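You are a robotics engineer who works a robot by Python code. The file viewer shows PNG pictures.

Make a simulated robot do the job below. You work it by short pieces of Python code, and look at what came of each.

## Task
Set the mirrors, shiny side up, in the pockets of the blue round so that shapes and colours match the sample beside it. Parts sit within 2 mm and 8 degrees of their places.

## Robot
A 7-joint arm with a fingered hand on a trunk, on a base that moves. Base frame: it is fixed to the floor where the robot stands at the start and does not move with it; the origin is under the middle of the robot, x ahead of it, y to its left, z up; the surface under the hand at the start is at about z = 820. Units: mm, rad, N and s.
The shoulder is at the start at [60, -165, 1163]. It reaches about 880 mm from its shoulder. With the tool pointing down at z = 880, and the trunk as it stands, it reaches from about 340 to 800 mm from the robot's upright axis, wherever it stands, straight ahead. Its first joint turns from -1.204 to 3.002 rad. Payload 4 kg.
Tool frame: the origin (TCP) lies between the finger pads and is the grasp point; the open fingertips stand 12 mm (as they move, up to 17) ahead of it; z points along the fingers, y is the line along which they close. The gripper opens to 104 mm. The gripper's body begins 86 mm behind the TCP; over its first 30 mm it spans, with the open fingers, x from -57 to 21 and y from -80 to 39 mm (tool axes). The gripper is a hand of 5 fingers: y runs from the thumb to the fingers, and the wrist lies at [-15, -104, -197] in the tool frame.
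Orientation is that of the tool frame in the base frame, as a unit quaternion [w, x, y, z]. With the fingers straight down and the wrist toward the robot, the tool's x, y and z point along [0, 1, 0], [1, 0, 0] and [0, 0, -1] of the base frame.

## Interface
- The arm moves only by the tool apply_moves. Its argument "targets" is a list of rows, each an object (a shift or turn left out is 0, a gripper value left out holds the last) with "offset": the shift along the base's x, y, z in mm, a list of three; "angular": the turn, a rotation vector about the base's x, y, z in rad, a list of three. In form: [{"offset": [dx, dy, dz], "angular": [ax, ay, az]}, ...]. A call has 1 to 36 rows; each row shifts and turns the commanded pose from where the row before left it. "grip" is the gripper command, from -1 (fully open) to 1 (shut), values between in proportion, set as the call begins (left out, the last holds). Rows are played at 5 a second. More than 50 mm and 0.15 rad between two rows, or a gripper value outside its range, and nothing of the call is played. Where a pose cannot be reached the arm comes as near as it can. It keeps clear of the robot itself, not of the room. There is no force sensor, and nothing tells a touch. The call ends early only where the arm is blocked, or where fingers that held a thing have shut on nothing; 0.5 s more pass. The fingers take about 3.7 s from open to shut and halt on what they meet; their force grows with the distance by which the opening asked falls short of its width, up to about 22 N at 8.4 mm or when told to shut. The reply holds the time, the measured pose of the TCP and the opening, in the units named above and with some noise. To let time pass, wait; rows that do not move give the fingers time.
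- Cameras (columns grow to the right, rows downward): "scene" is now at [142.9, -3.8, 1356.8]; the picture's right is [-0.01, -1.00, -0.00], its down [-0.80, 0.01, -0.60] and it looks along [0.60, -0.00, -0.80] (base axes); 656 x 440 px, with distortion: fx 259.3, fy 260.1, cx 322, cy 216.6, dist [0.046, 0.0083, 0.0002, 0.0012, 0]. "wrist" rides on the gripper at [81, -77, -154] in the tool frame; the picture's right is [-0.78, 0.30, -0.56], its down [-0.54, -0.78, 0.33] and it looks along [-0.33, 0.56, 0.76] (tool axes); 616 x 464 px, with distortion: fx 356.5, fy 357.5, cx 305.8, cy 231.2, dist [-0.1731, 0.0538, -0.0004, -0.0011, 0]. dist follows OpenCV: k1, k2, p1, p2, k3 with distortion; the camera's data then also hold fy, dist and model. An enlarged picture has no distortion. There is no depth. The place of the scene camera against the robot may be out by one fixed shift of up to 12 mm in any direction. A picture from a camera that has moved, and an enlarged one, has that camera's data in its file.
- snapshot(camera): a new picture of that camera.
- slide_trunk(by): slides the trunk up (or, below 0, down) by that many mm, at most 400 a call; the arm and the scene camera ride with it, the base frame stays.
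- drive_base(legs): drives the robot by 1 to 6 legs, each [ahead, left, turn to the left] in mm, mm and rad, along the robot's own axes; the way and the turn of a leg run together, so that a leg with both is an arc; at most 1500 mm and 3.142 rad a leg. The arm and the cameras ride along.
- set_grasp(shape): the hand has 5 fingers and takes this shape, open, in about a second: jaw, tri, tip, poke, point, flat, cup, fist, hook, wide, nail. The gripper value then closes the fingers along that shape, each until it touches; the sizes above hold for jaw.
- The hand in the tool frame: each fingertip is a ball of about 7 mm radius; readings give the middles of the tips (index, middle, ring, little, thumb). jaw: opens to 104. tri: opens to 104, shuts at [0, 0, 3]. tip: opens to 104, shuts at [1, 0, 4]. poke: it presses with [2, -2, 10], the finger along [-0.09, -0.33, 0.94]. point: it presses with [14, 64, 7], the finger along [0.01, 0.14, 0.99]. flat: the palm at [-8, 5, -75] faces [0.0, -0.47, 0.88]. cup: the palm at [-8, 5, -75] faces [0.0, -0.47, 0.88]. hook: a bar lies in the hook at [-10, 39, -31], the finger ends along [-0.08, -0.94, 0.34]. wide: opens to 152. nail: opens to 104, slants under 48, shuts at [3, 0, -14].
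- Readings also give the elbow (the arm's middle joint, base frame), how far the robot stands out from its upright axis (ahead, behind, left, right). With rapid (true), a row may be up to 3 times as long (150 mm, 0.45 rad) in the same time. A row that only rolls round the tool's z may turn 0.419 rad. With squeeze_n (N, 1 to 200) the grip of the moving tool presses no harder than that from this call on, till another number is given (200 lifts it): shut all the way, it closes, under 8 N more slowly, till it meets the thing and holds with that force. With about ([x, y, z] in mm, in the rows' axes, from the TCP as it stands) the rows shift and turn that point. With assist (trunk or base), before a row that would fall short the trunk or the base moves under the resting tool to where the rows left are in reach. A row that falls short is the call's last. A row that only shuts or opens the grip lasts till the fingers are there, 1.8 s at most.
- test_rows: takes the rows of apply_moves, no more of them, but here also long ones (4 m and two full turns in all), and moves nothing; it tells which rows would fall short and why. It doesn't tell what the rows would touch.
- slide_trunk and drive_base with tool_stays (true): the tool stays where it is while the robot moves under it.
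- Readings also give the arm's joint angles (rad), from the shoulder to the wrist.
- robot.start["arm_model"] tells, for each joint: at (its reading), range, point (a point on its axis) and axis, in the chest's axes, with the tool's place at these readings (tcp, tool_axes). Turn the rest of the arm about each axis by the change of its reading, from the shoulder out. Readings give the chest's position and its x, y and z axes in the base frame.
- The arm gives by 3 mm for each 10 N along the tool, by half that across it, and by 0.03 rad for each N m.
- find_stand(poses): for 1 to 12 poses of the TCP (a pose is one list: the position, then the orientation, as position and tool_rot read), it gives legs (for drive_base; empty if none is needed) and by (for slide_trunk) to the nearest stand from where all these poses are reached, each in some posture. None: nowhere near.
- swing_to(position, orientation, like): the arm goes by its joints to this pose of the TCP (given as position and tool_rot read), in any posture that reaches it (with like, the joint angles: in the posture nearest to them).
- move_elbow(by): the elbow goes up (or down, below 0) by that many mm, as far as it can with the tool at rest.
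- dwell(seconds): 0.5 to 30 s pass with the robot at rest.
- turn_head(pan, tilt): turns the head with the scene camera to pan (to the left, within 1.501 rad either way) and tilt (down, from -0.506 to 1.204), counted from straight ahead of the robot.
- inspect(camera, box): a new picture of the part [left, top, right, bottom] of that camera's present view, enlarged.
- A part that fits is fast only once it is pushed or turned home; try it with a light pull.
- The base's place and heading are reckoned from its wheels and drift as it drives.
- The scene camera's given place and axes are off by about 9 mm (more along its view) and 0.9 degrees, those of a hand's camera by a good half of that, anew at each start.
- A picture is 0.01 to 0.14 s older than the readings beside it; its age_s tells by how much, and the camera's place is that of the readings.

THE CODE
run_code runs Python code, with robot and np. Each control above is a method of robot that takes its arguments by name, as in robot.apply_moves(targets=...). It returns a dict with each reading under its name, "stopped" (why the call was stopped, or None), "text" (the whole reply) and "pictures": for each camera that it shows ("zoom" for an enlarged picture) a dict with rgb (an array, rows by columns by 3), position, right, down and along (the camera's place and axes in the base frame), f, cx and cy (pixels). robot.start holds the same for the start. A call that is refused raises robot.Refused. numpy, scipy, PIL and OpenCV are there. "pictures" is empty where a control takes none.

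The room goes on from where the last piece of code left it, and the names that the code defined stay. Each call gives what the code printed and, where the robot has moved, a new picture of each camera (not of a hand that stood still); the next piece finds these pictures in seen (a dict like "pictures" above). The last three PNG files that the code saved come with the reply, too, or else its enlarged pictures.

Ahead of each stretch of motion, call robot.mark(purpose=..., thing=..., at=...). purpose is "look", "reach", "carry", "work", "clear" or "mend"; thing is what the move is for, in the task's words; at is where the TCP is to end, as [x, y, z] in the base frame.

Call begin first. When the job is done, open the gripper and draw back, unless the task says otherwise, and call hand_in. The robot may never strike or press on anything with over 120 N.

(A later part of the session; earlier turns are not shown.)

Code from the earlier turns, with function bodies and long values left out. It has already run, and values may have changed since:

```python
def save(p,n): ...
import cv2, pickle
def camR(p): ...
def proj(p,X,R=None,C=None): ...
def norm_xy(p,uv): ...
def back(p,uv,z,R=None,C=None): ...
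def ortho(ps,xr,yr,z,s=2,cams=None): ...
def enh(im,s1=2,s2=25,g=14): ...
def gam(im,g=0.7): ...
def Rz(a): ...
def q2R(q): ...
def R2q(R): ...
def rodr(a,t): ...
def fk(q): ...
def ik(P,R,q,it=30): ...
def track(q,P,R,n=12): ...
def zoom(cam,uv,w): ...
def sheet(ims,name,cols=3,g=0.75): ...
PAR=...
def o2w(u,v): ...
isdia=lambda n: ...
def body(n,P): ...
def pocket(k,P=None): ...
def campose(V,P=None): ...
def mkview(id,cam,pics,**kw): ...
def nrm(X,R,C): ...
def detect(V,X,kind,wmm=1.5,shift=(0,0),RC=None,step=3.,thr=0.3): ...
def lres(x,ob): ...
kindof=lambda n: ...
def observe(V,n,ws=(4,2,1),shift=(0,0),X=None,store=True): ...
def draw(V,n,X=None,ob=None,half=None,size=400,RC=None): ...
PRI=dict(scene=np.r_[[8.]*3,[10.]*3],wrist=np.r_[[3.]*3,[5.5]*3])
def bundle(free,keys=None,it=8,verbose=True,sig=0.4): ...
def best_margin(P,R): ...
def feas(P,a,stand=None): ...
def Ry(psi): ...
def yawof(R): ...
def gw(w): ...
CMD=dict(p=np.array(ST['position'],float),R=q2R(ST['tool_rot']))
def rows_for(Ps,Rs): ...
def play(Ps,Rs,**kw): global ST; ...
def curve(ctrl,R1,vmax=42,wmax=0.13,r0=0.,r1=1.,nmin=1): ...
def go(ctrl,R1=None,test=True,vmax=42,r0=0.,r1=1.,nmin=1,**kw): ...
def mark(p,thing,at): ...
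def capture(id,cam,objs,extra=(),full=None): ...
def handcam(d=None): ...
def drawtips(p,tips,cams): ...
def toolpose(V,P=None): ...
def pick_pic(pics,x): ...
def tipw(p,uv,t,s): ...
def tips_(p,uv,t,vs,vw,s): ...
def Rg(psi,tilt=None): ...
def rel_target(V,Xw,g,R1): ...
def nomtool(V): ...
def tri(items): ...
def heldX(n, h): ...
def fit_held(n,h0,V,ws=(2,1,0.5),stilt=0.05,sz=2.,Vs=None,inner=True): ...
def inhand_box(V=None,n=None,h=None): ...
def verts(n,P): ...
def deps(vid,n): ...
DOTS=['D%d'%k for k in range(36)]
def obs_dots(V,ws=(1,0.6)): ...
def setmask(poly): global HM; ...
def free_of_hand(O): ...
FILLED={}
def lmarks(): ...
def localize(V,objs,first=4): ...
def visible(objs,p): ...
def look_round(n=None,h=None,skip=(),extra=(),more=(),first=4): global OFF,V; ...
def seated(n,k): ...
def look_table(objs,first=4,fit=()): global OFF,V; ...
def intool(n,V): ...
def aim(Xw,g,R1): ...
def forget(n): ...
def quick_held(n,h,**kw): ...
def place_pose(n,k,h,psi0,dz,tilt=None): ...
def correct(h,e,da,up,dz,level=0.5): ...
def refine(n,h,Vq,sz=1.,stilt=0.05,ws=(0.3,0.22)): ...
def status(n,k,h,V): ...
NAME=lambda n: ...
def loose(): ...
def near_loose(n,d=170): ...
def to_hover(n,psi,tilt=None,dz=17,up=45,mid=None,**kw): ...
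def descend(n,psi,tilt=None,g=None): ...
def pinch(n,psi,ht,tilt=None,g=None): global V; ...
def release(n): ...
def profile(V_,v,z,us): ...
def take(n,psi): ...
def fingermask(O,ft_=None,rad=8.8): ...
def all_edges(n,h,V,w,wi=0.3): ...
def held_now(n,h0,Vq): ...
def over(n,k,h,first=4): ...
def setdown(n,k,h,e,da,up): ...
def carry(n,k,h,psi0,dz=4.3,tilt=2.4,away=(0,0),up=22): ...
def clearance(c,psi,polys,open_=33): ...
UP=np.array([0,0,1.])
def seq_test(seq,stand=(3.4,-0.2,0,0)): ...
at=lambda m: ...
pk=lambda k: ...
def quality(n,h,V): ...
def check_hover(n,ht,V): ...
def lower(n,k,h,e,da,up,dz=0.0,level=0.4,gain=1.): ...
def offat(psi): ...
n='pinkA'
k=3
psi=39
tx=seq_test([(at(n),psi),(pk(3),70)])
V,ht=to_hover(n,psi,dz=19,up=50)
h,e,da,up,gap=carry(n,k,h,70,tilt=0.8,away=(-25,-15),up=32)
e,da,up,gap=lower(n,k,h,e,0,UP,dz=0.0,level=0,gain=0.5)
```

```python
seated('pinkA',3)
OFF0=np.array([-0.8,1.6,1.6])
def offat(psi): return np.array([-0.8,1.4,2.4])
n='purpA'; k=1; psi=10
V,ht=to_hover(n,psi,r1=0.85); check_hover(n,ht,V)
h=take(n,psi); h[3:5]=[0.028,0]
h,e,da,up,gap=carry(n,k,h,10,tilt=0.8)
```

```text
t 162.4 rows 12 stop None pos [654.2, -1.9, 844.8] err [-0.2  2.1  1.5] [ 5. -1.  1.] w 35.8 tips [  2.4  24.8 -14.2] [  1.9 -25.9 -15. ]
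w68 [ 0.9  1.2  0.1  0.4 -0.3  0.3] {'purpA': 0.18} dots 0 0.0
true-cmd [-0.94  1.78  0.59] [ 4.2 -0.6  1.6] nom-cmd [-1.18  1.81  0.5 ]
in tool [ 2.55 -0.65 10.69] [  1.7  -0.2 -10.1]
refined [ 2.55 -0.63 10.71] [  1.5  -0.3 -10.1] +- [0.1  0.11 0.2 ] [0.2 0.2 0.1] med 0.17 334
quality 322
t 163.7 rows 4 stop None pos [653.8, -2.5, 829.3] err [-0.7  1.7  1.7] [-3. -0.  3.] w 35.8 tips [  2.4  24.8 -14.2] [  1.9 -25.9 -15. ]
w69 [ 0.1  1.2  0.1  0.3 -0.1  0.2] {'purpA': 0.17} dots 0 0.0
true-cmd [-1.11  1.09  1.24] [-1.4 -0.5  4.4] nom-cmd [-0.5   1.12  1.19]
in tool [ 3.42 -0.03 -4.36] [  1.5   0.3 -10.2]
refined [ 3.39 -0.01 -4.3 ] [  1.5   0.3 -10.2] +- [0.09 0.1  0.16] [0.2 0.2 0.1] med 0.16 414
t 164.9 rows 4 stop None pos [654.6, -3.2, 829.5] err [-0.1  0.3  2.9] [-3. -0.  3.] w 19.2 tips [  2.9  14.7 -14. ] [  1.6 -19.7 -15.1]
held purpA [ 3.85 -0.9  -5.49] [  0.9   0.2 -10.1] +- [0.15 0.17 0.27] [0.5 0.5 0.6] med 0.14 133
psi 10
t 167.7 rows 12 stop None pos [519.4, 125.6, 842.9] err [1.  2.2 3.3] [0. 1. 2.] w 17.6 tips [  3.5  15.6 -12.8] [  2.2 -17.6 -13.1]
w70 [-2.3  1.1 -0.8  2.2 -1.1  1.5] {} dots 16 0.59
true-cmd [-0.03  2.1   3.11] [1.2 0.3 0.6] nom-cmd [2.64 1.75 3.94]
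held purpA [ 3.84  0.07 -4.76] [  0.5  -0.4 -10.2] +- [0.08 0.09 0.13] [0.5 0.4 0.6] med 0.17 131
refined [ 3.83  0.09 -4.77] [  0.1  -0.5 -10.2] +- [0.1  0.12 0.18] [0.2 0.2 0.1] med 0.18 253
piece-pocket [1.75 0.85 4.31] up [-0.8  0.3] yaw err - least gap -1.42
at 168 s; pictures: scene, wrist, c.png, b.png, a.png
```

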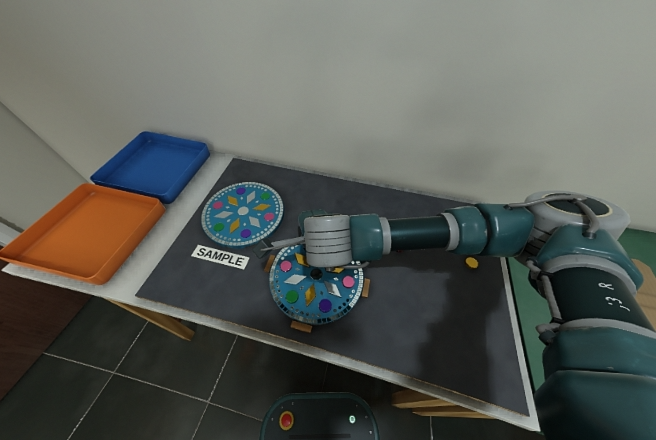

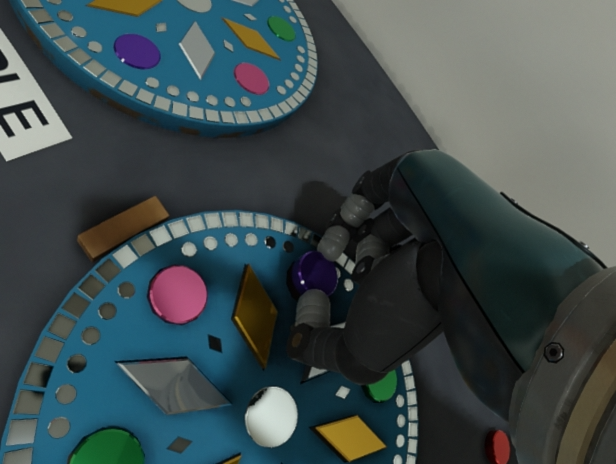

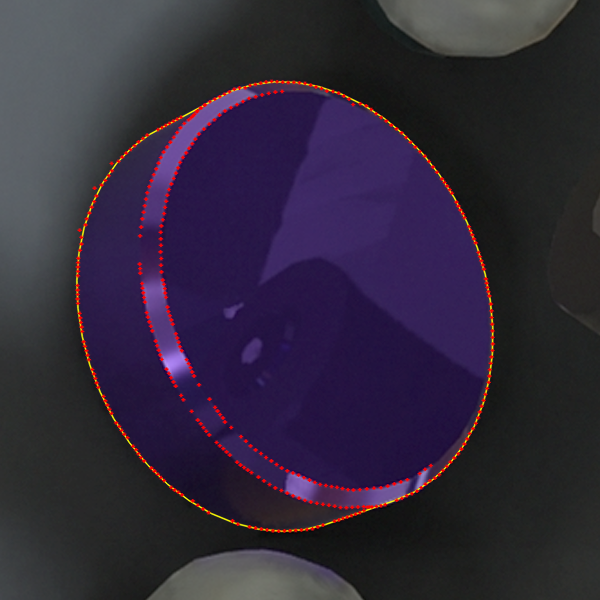

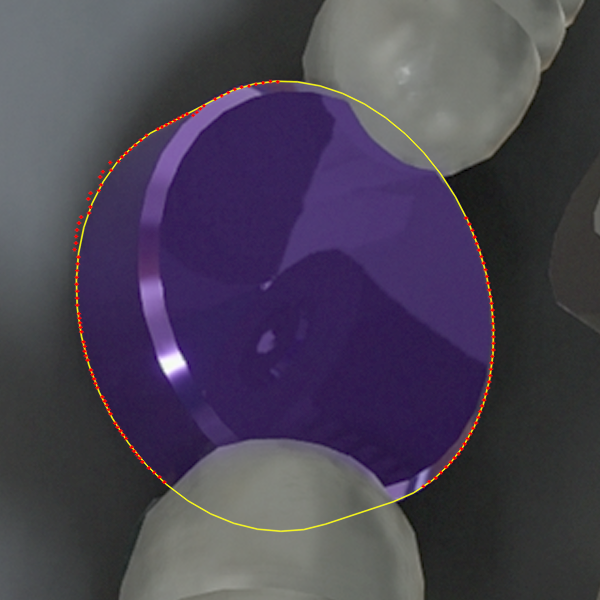

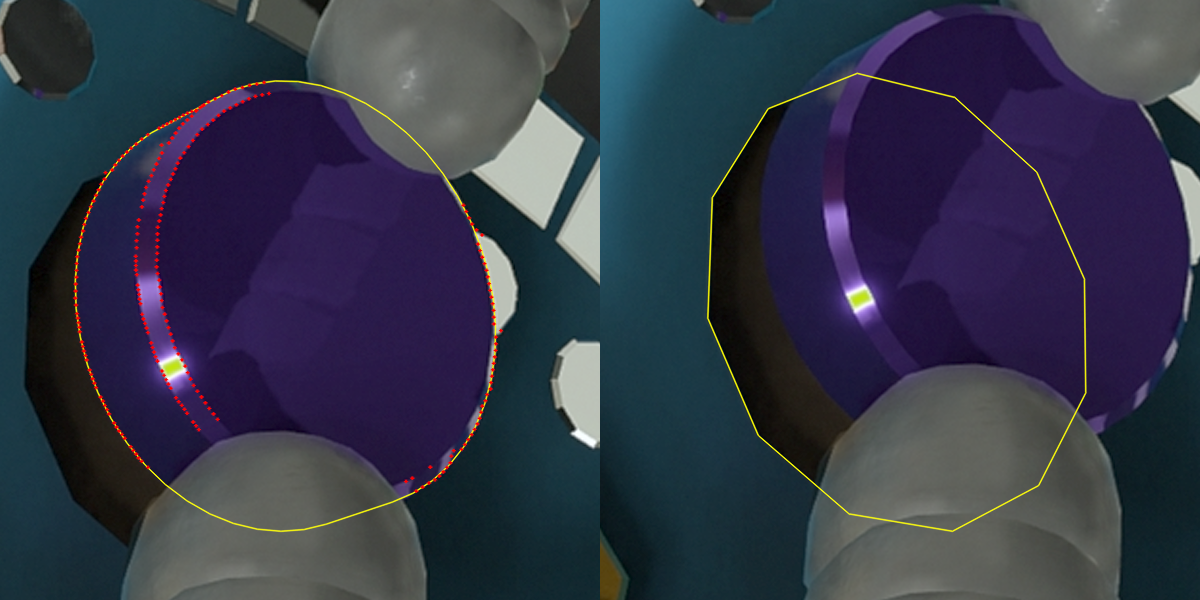

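```python
PAR['st1'][:2]+=[-1.5,0.2]
e,da,up,gap=lower(n,k,h,e*[0.88,0.8,1],0,UP,dz=0.5)
if gap<0.05: e,da,up,gap=lower(n,k,h,e,0,UP,dz=0.2,level=0,gain=0.6)
if gap>0: release(n)
```

```text
t 168.7 rows 4 stop None pos [518.5, 124.8, 839.2] err [1.7 2.1 3.4] [0. 1. 2.] w 17.6 tips [  3.5  15.6 -12.8] [  2.8 -17.9 -14.1]
w71 [ 1.3 -0.7 -0.3  0.9 -2.3 -0.8] {} dots 17 0.63
true-cmd [-0.1   1.15  3.17] [ 0.7 -0.6  0.5] nom-cmd [0.39 2.78 3.26]
refined [ 3.83  0.09 -4.78] [  0.1  -0.5 -10.2] +- [0.1  0.12 0.19] [0.3 0.2 0.1] med 0.19 249
piece-pocket [ 0.14 -0.78  0.56] up [-0.8  0.4] yaw err - least gap -0.25
t 169.4 rows 3 stop None pos [517.9, 124.5, 837.9] err [1.2 1.3 2.5] [0. 1. 2.] w 17.6 tips [  3.5  15.6 -12.8] [  2.6 -17.9 -13.6]
w72 [ 1.9 -0.8  0.5  2.5 -1.7  1.1] {} dots 17 0.66
true-cmd [-0.09  0.78  2.8 ] [ 0.8 -0.1  0.6] nom-cmd [-0.23  2.09  2.34]
refined [ 3.85  0.1  -4.85] [ -0.1  -0.6 -10.2] +- [0.1  0.12 0.18] [0.2 0.2 0.1] med 0.16 253
piece-pocket [ 0.07 -0.68 -0.17] up [-0.8  0.4] yaw err - least gap -0.15
at 169 s; pictures: scene, wrist, a.png
```

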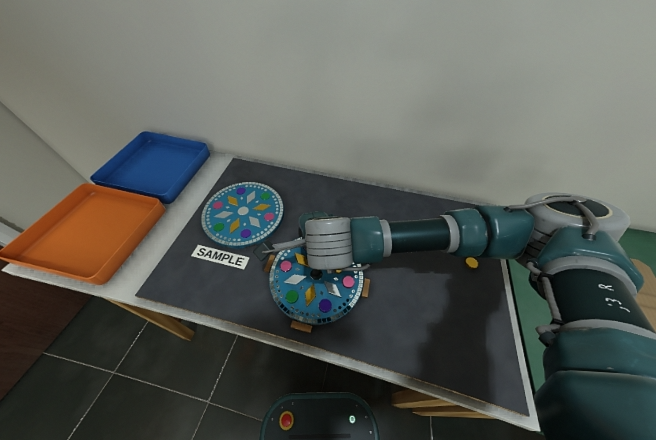

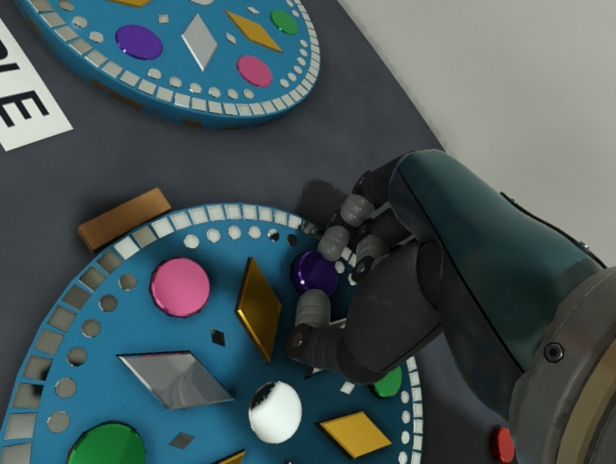

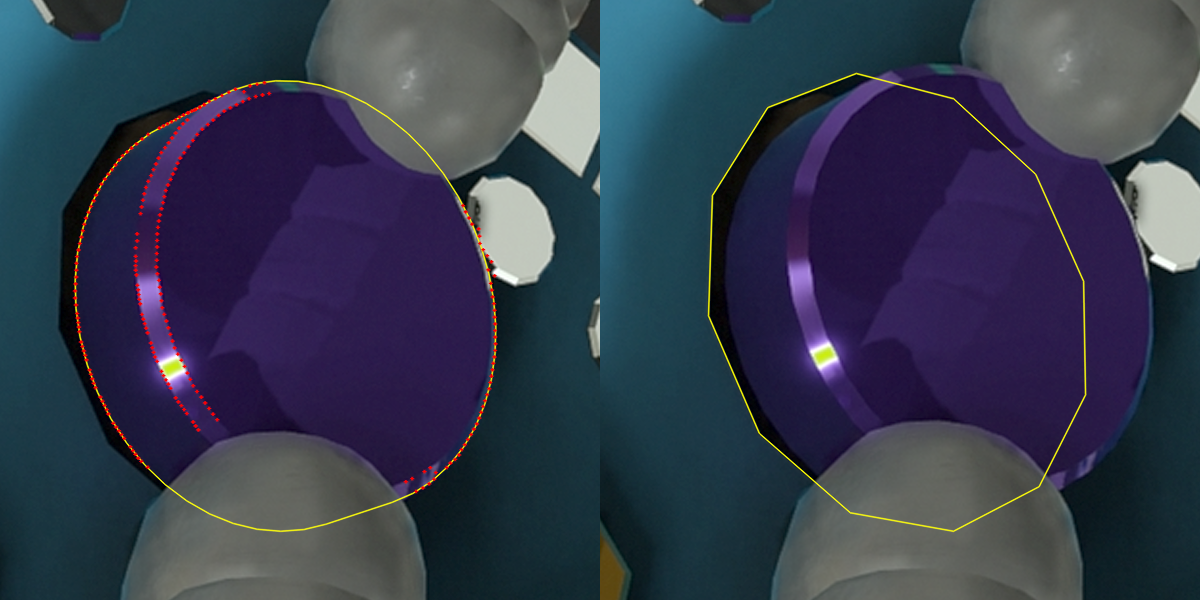

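```python
e,da,up,gap=lower(n,k,h,e,0,UP,dz=-0.1,level=0,gain=0.5)
if gap>0: release(n)
```

```text
t 170.1 rows 3 stop None pos [517.9, 124.5, 837.9] err [1.2 1.  2.4] [0. 1. 2.] w 17.6 tips [  3.5  15.6 -12.8] [  2.6 -17.9 -13.6]
w73 [ 1.9 -0.8  0.5  2.5 -1.6  1.1] {} dots 17 0.62
true-cmd [-0.07  0.47  2.75] [0.8 0.  0.7] nom-cmd [-0.2   1.78  2.26]
refined [ 3.85  0.11 -4.85] [ -0.1  -0.6 -10.2] +- [0.1  0.12 0.18] [0.2 0.2 0.1] med 0.16 254
piece-pocket [ 0.05 -0.65 -0.15] up [-0.8  0.3] yaw err - least gap -0.11
at 170 s; pictures: scene, wrist, a.png
```

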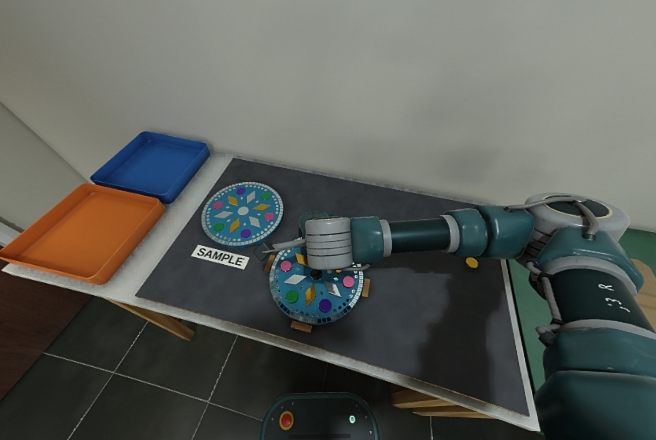

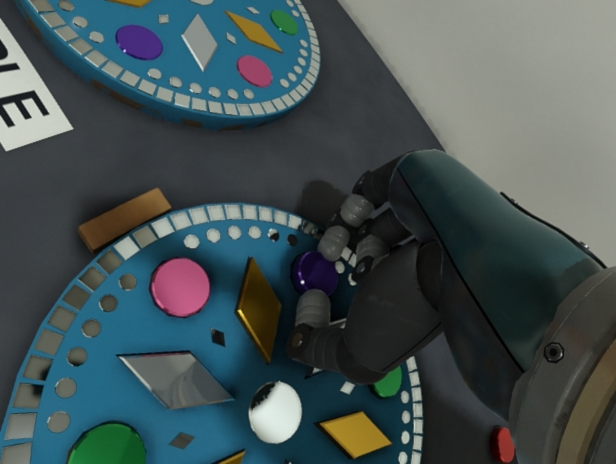

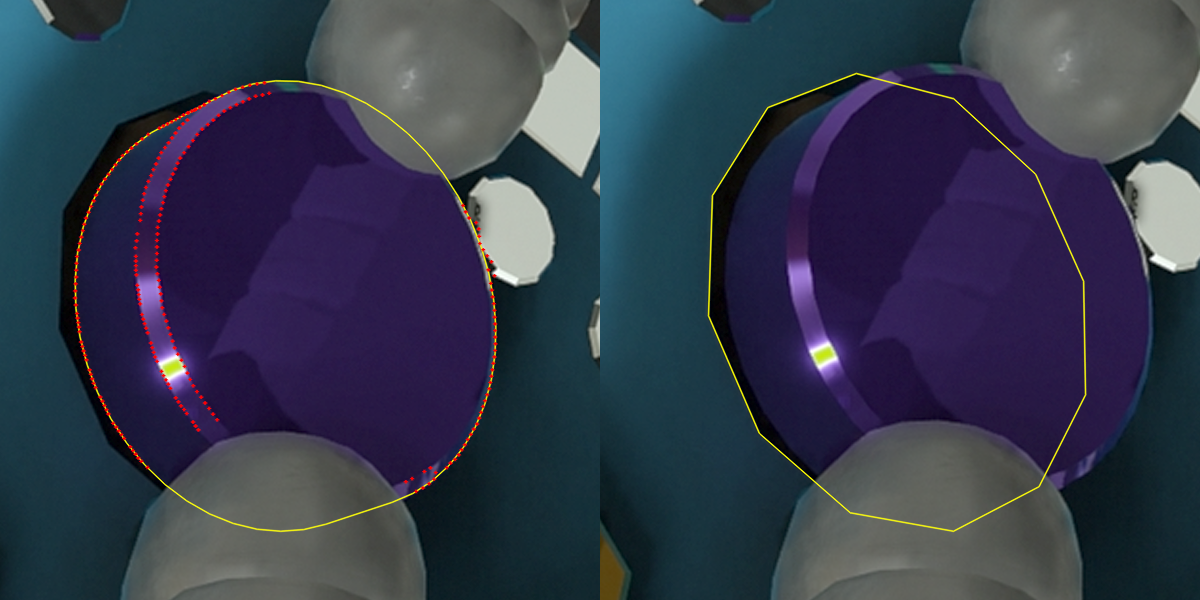

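```python
e,da,up,gap=lower(n,k,h,e,0,UP,dz=-0.15,level=0,gain=0.5)
if gap>-0.03: release(n)
```

```text
t 170.8 rows 3 stop None pos [519.0, 126.8, 839.2] err [2.3 2.9 3.7] [0. 1. 2.] w 17.6 tips [  3.5  15.6 -12.8] [  2.6 -17.9 -13.6]
w74 [ 1.5 -0.4 -0.6  2.5 -2.9 -0.1] {} dots 17 0.64
true-cmd [-0.08  1.29  2.72] [ 1.1 -1.4  0.8] nom-cmd [0.13 2.31 3.15]
refined [ 4.01 -0.09 -5.13] [  0.1  -0.4 -10.2] +- [0.12 0.14 0.21] [0.2 0.2 0.1] med 0.26 252
piece-pocket [ 0.01  0.49 -0.18] up [-0.9  0.3] yaw err - least gap 0.04
t 172.3 rows 1 stop None pos [518.9, 126.8, 838.8] err [2.2 2.9 3.3] [0. 1. 2.] w 32.7 tips [  2.4  21.6 -14.1] [  2.6 -24.9 -15.1]
at 172 s; pictures: scene, wrist, a.png, b.png
```

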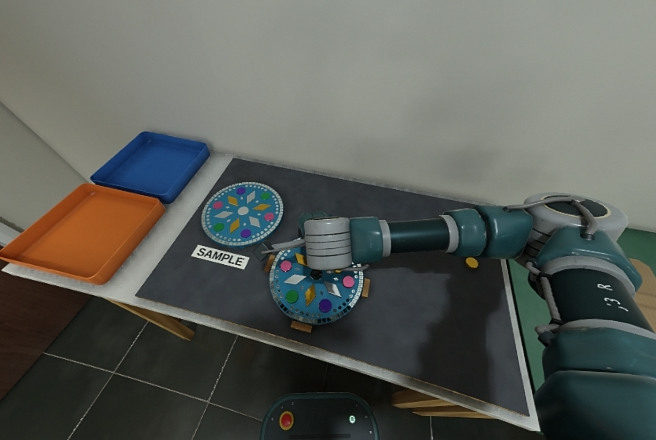

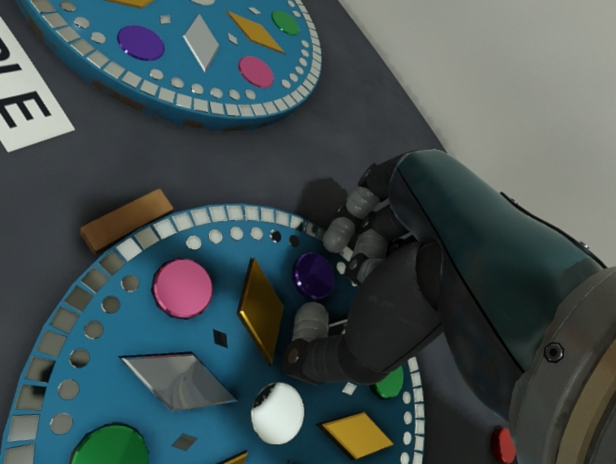

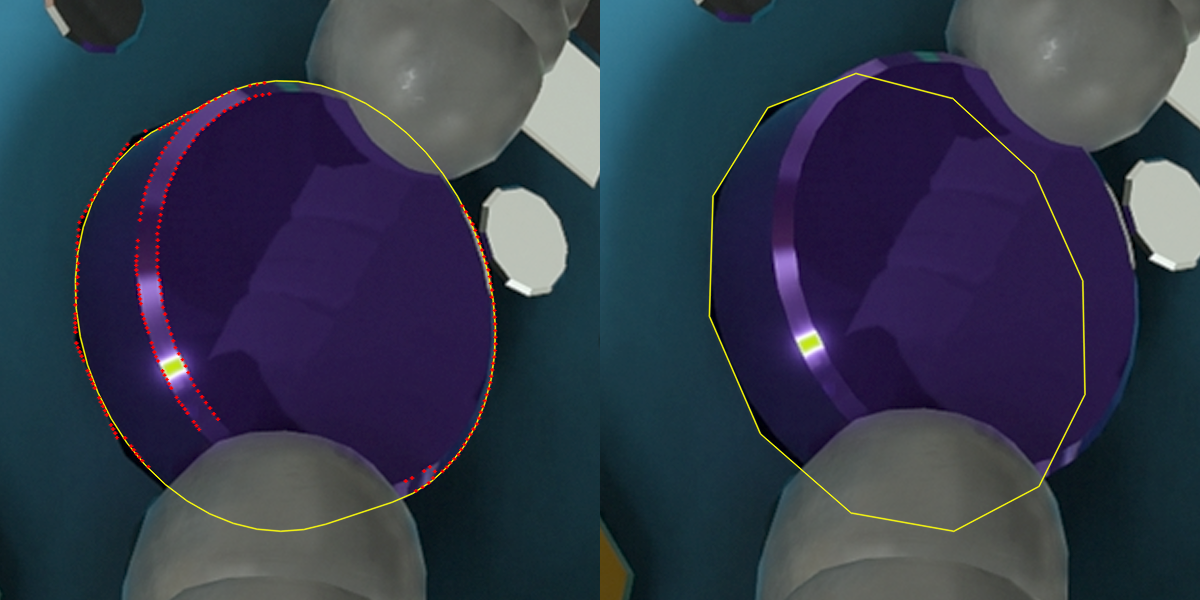

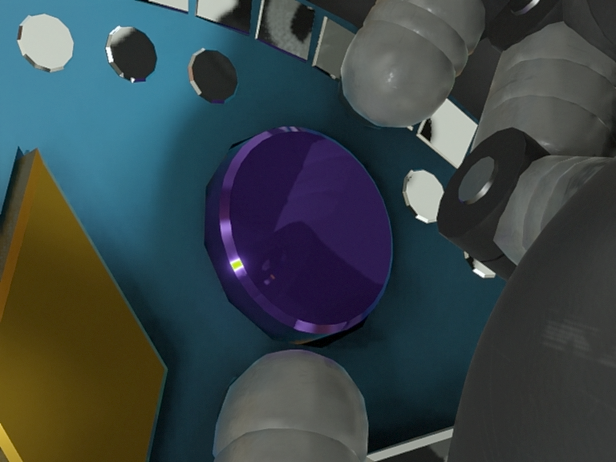

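```python
seated('purpA',1)
T=np.array([490,-30,1000.]); mark('clear',NAME(n),T)
p=CMD['p']; r=play([p+[0,0,8],p+[0,0,26]],[CMD['R']]*2)
r=go([CMD['p']+[0,0,70],T],Rg(22),grip=-1,squeeze_n=200,vmax=28)
placed=[FILLED[k] for k in range(12)]
S=capture('s4','scene',placed+DOTS+['red','yellow']); PRI['s4']=np.r_[[2.]*3,[2.]*3]
localize(S,DOTS,first=2.4)
setmask([(616,255),(500,185),(440,146),(400,148),(320,200),(342,275),(335,315),(255,380),(265,410),(370,388),(440,335),(505,425),(510,464),(616,464)])
p=robot.snapshot(camera='wrist')['pictures']['wrist']
Vf=capture('wf','wrist',visible(placed+DOTS,p),full=p); PRI['wf']=np.r_[[2.]*3,[3.]*3]; localize(Vf,[d for d in Vf['vis'] if d[0]=='D'],first=2.5)
ztop=PAR['zm'][0]+PAR['round'][3]-PAR['rg'][5]+7.32; cx,cy=PAR['round'][:2]; outs=[]
for V_ in(S,Vf):
    o=ortho(V_['pics'],(cx-105,cx+105),(cy-105,cy+105),ztop,4.5,[campose(V_)]*len(V_['pics']))
    for m in placed:
        X=verts(m,PAR); X=X[2*len(X)//3:]; uv=np.c_[(cy+105-X[:,1])*4.5,(cx+105-X[:,0])*4.5]
        cv2.polylines(o,[np.round(uv*16).astype(np.int32)],True,(255,60,60),1,cv2.LINE_AA,4)
    outs.append(o)
sheet(outs,'a.png')
sheet([zoom('scene',(243,214),130),zoom('scene',(316,279),150)],'b.png')
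```

```text
t 173.2 rows 2 stop None pos [519.1, 125.4, 863.2] err [2.4 1.5 1.7] [0. 1. 2.] w 30.5 tips [  2.2  22.8 -13.3] [  2.  -22.8 -15. ]
t 175.9 rows 11 stop None pos [491.1, -28.7, 1004.2] err [1.1 1.3 4.2] [ 0. -1.  0.] w 103.4 tips [-0.4 57.6  1.8] [ -0.2 -58.7   1.9]
s4 [ 2.1  0.2  0.3  0.6  2.3 -0. ] {} dots 36 0.27
wf [2.1 0.5 0.1 0.3 3.8 0.5] {} dots 24 0.345
at 176 s; pictures: scene, wrist, a.png, b.png
```

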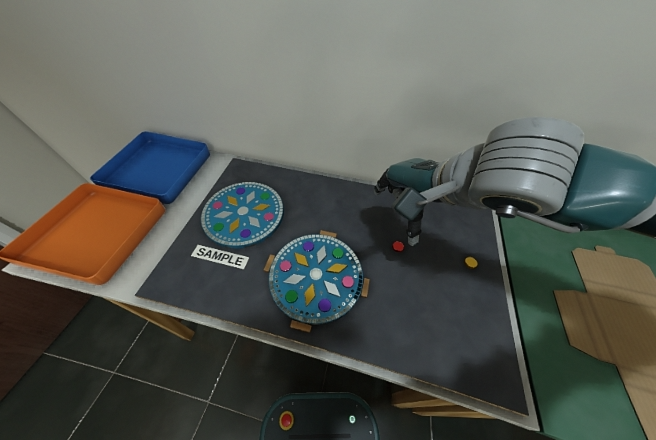

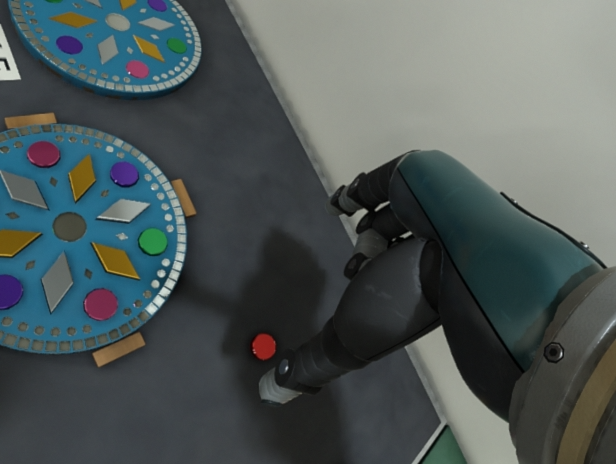

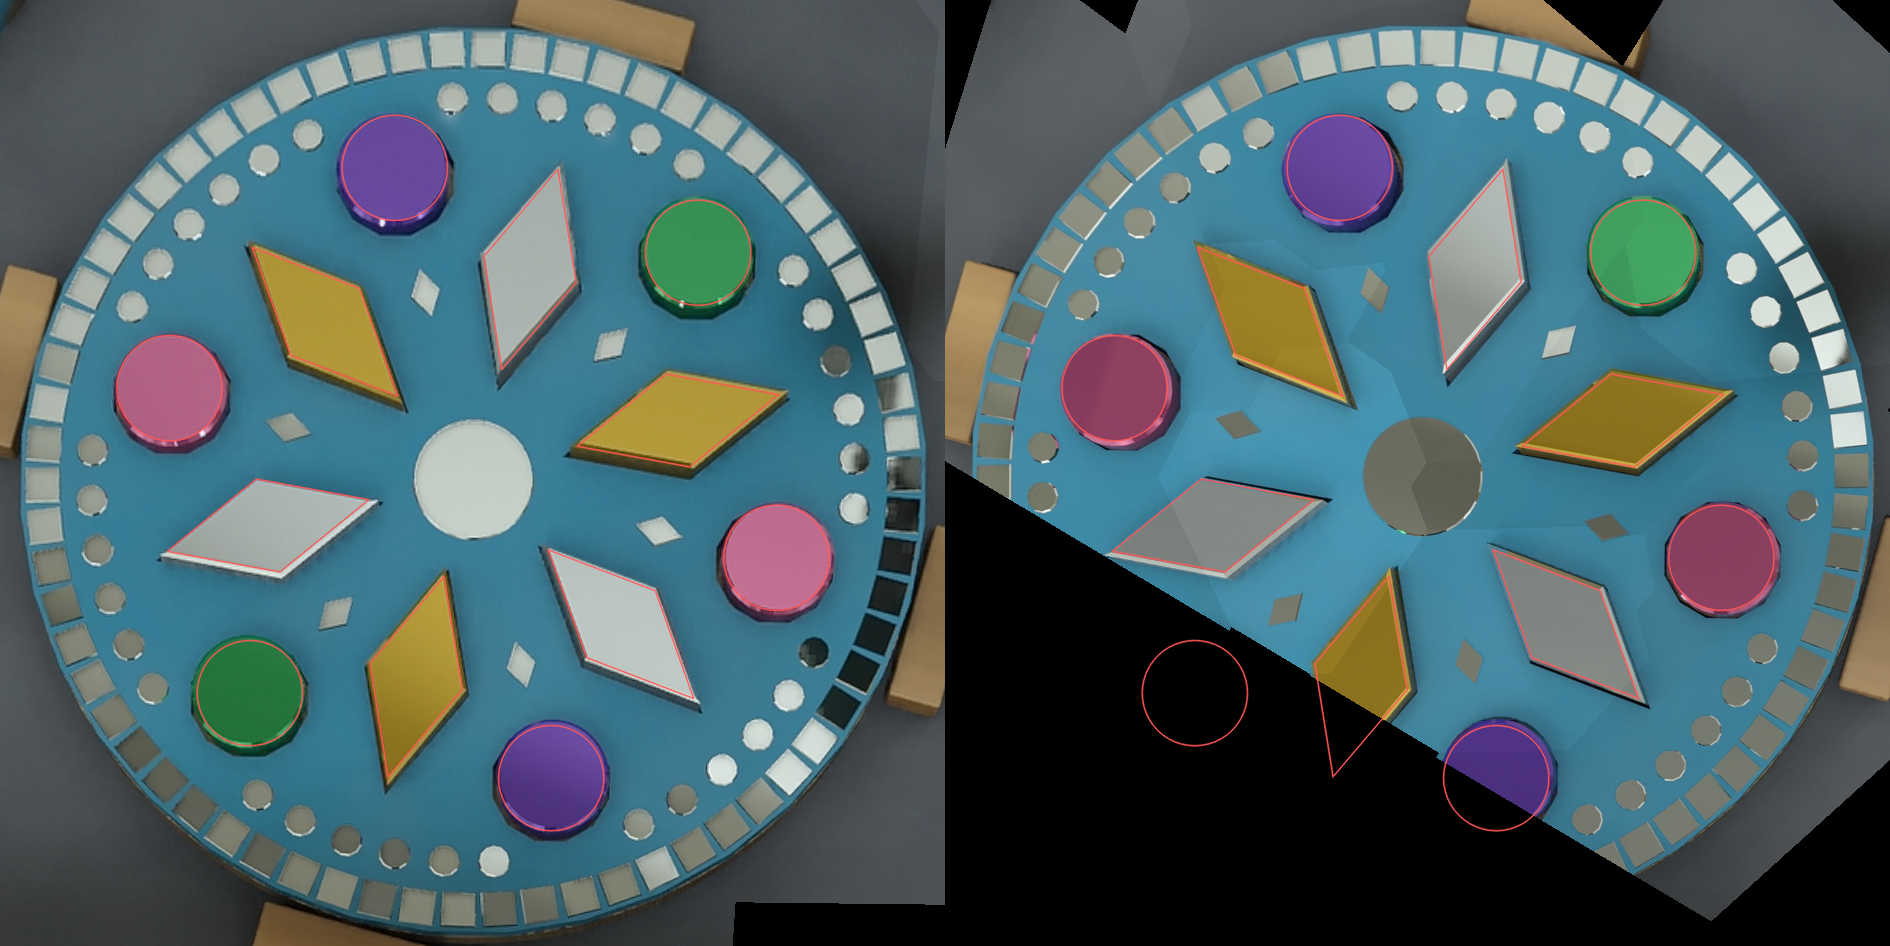

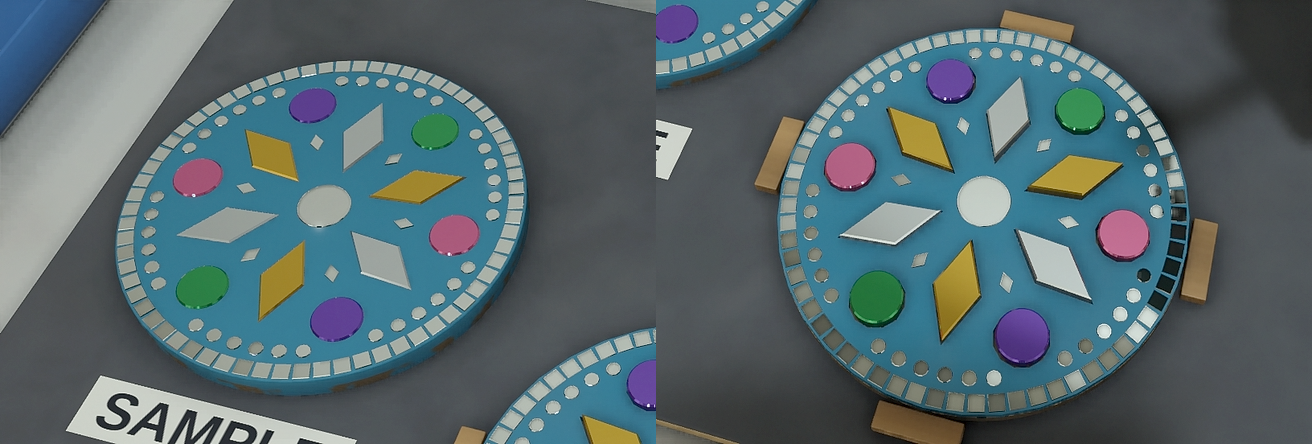

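Request:
hand_in()

```text
Handed in.
```

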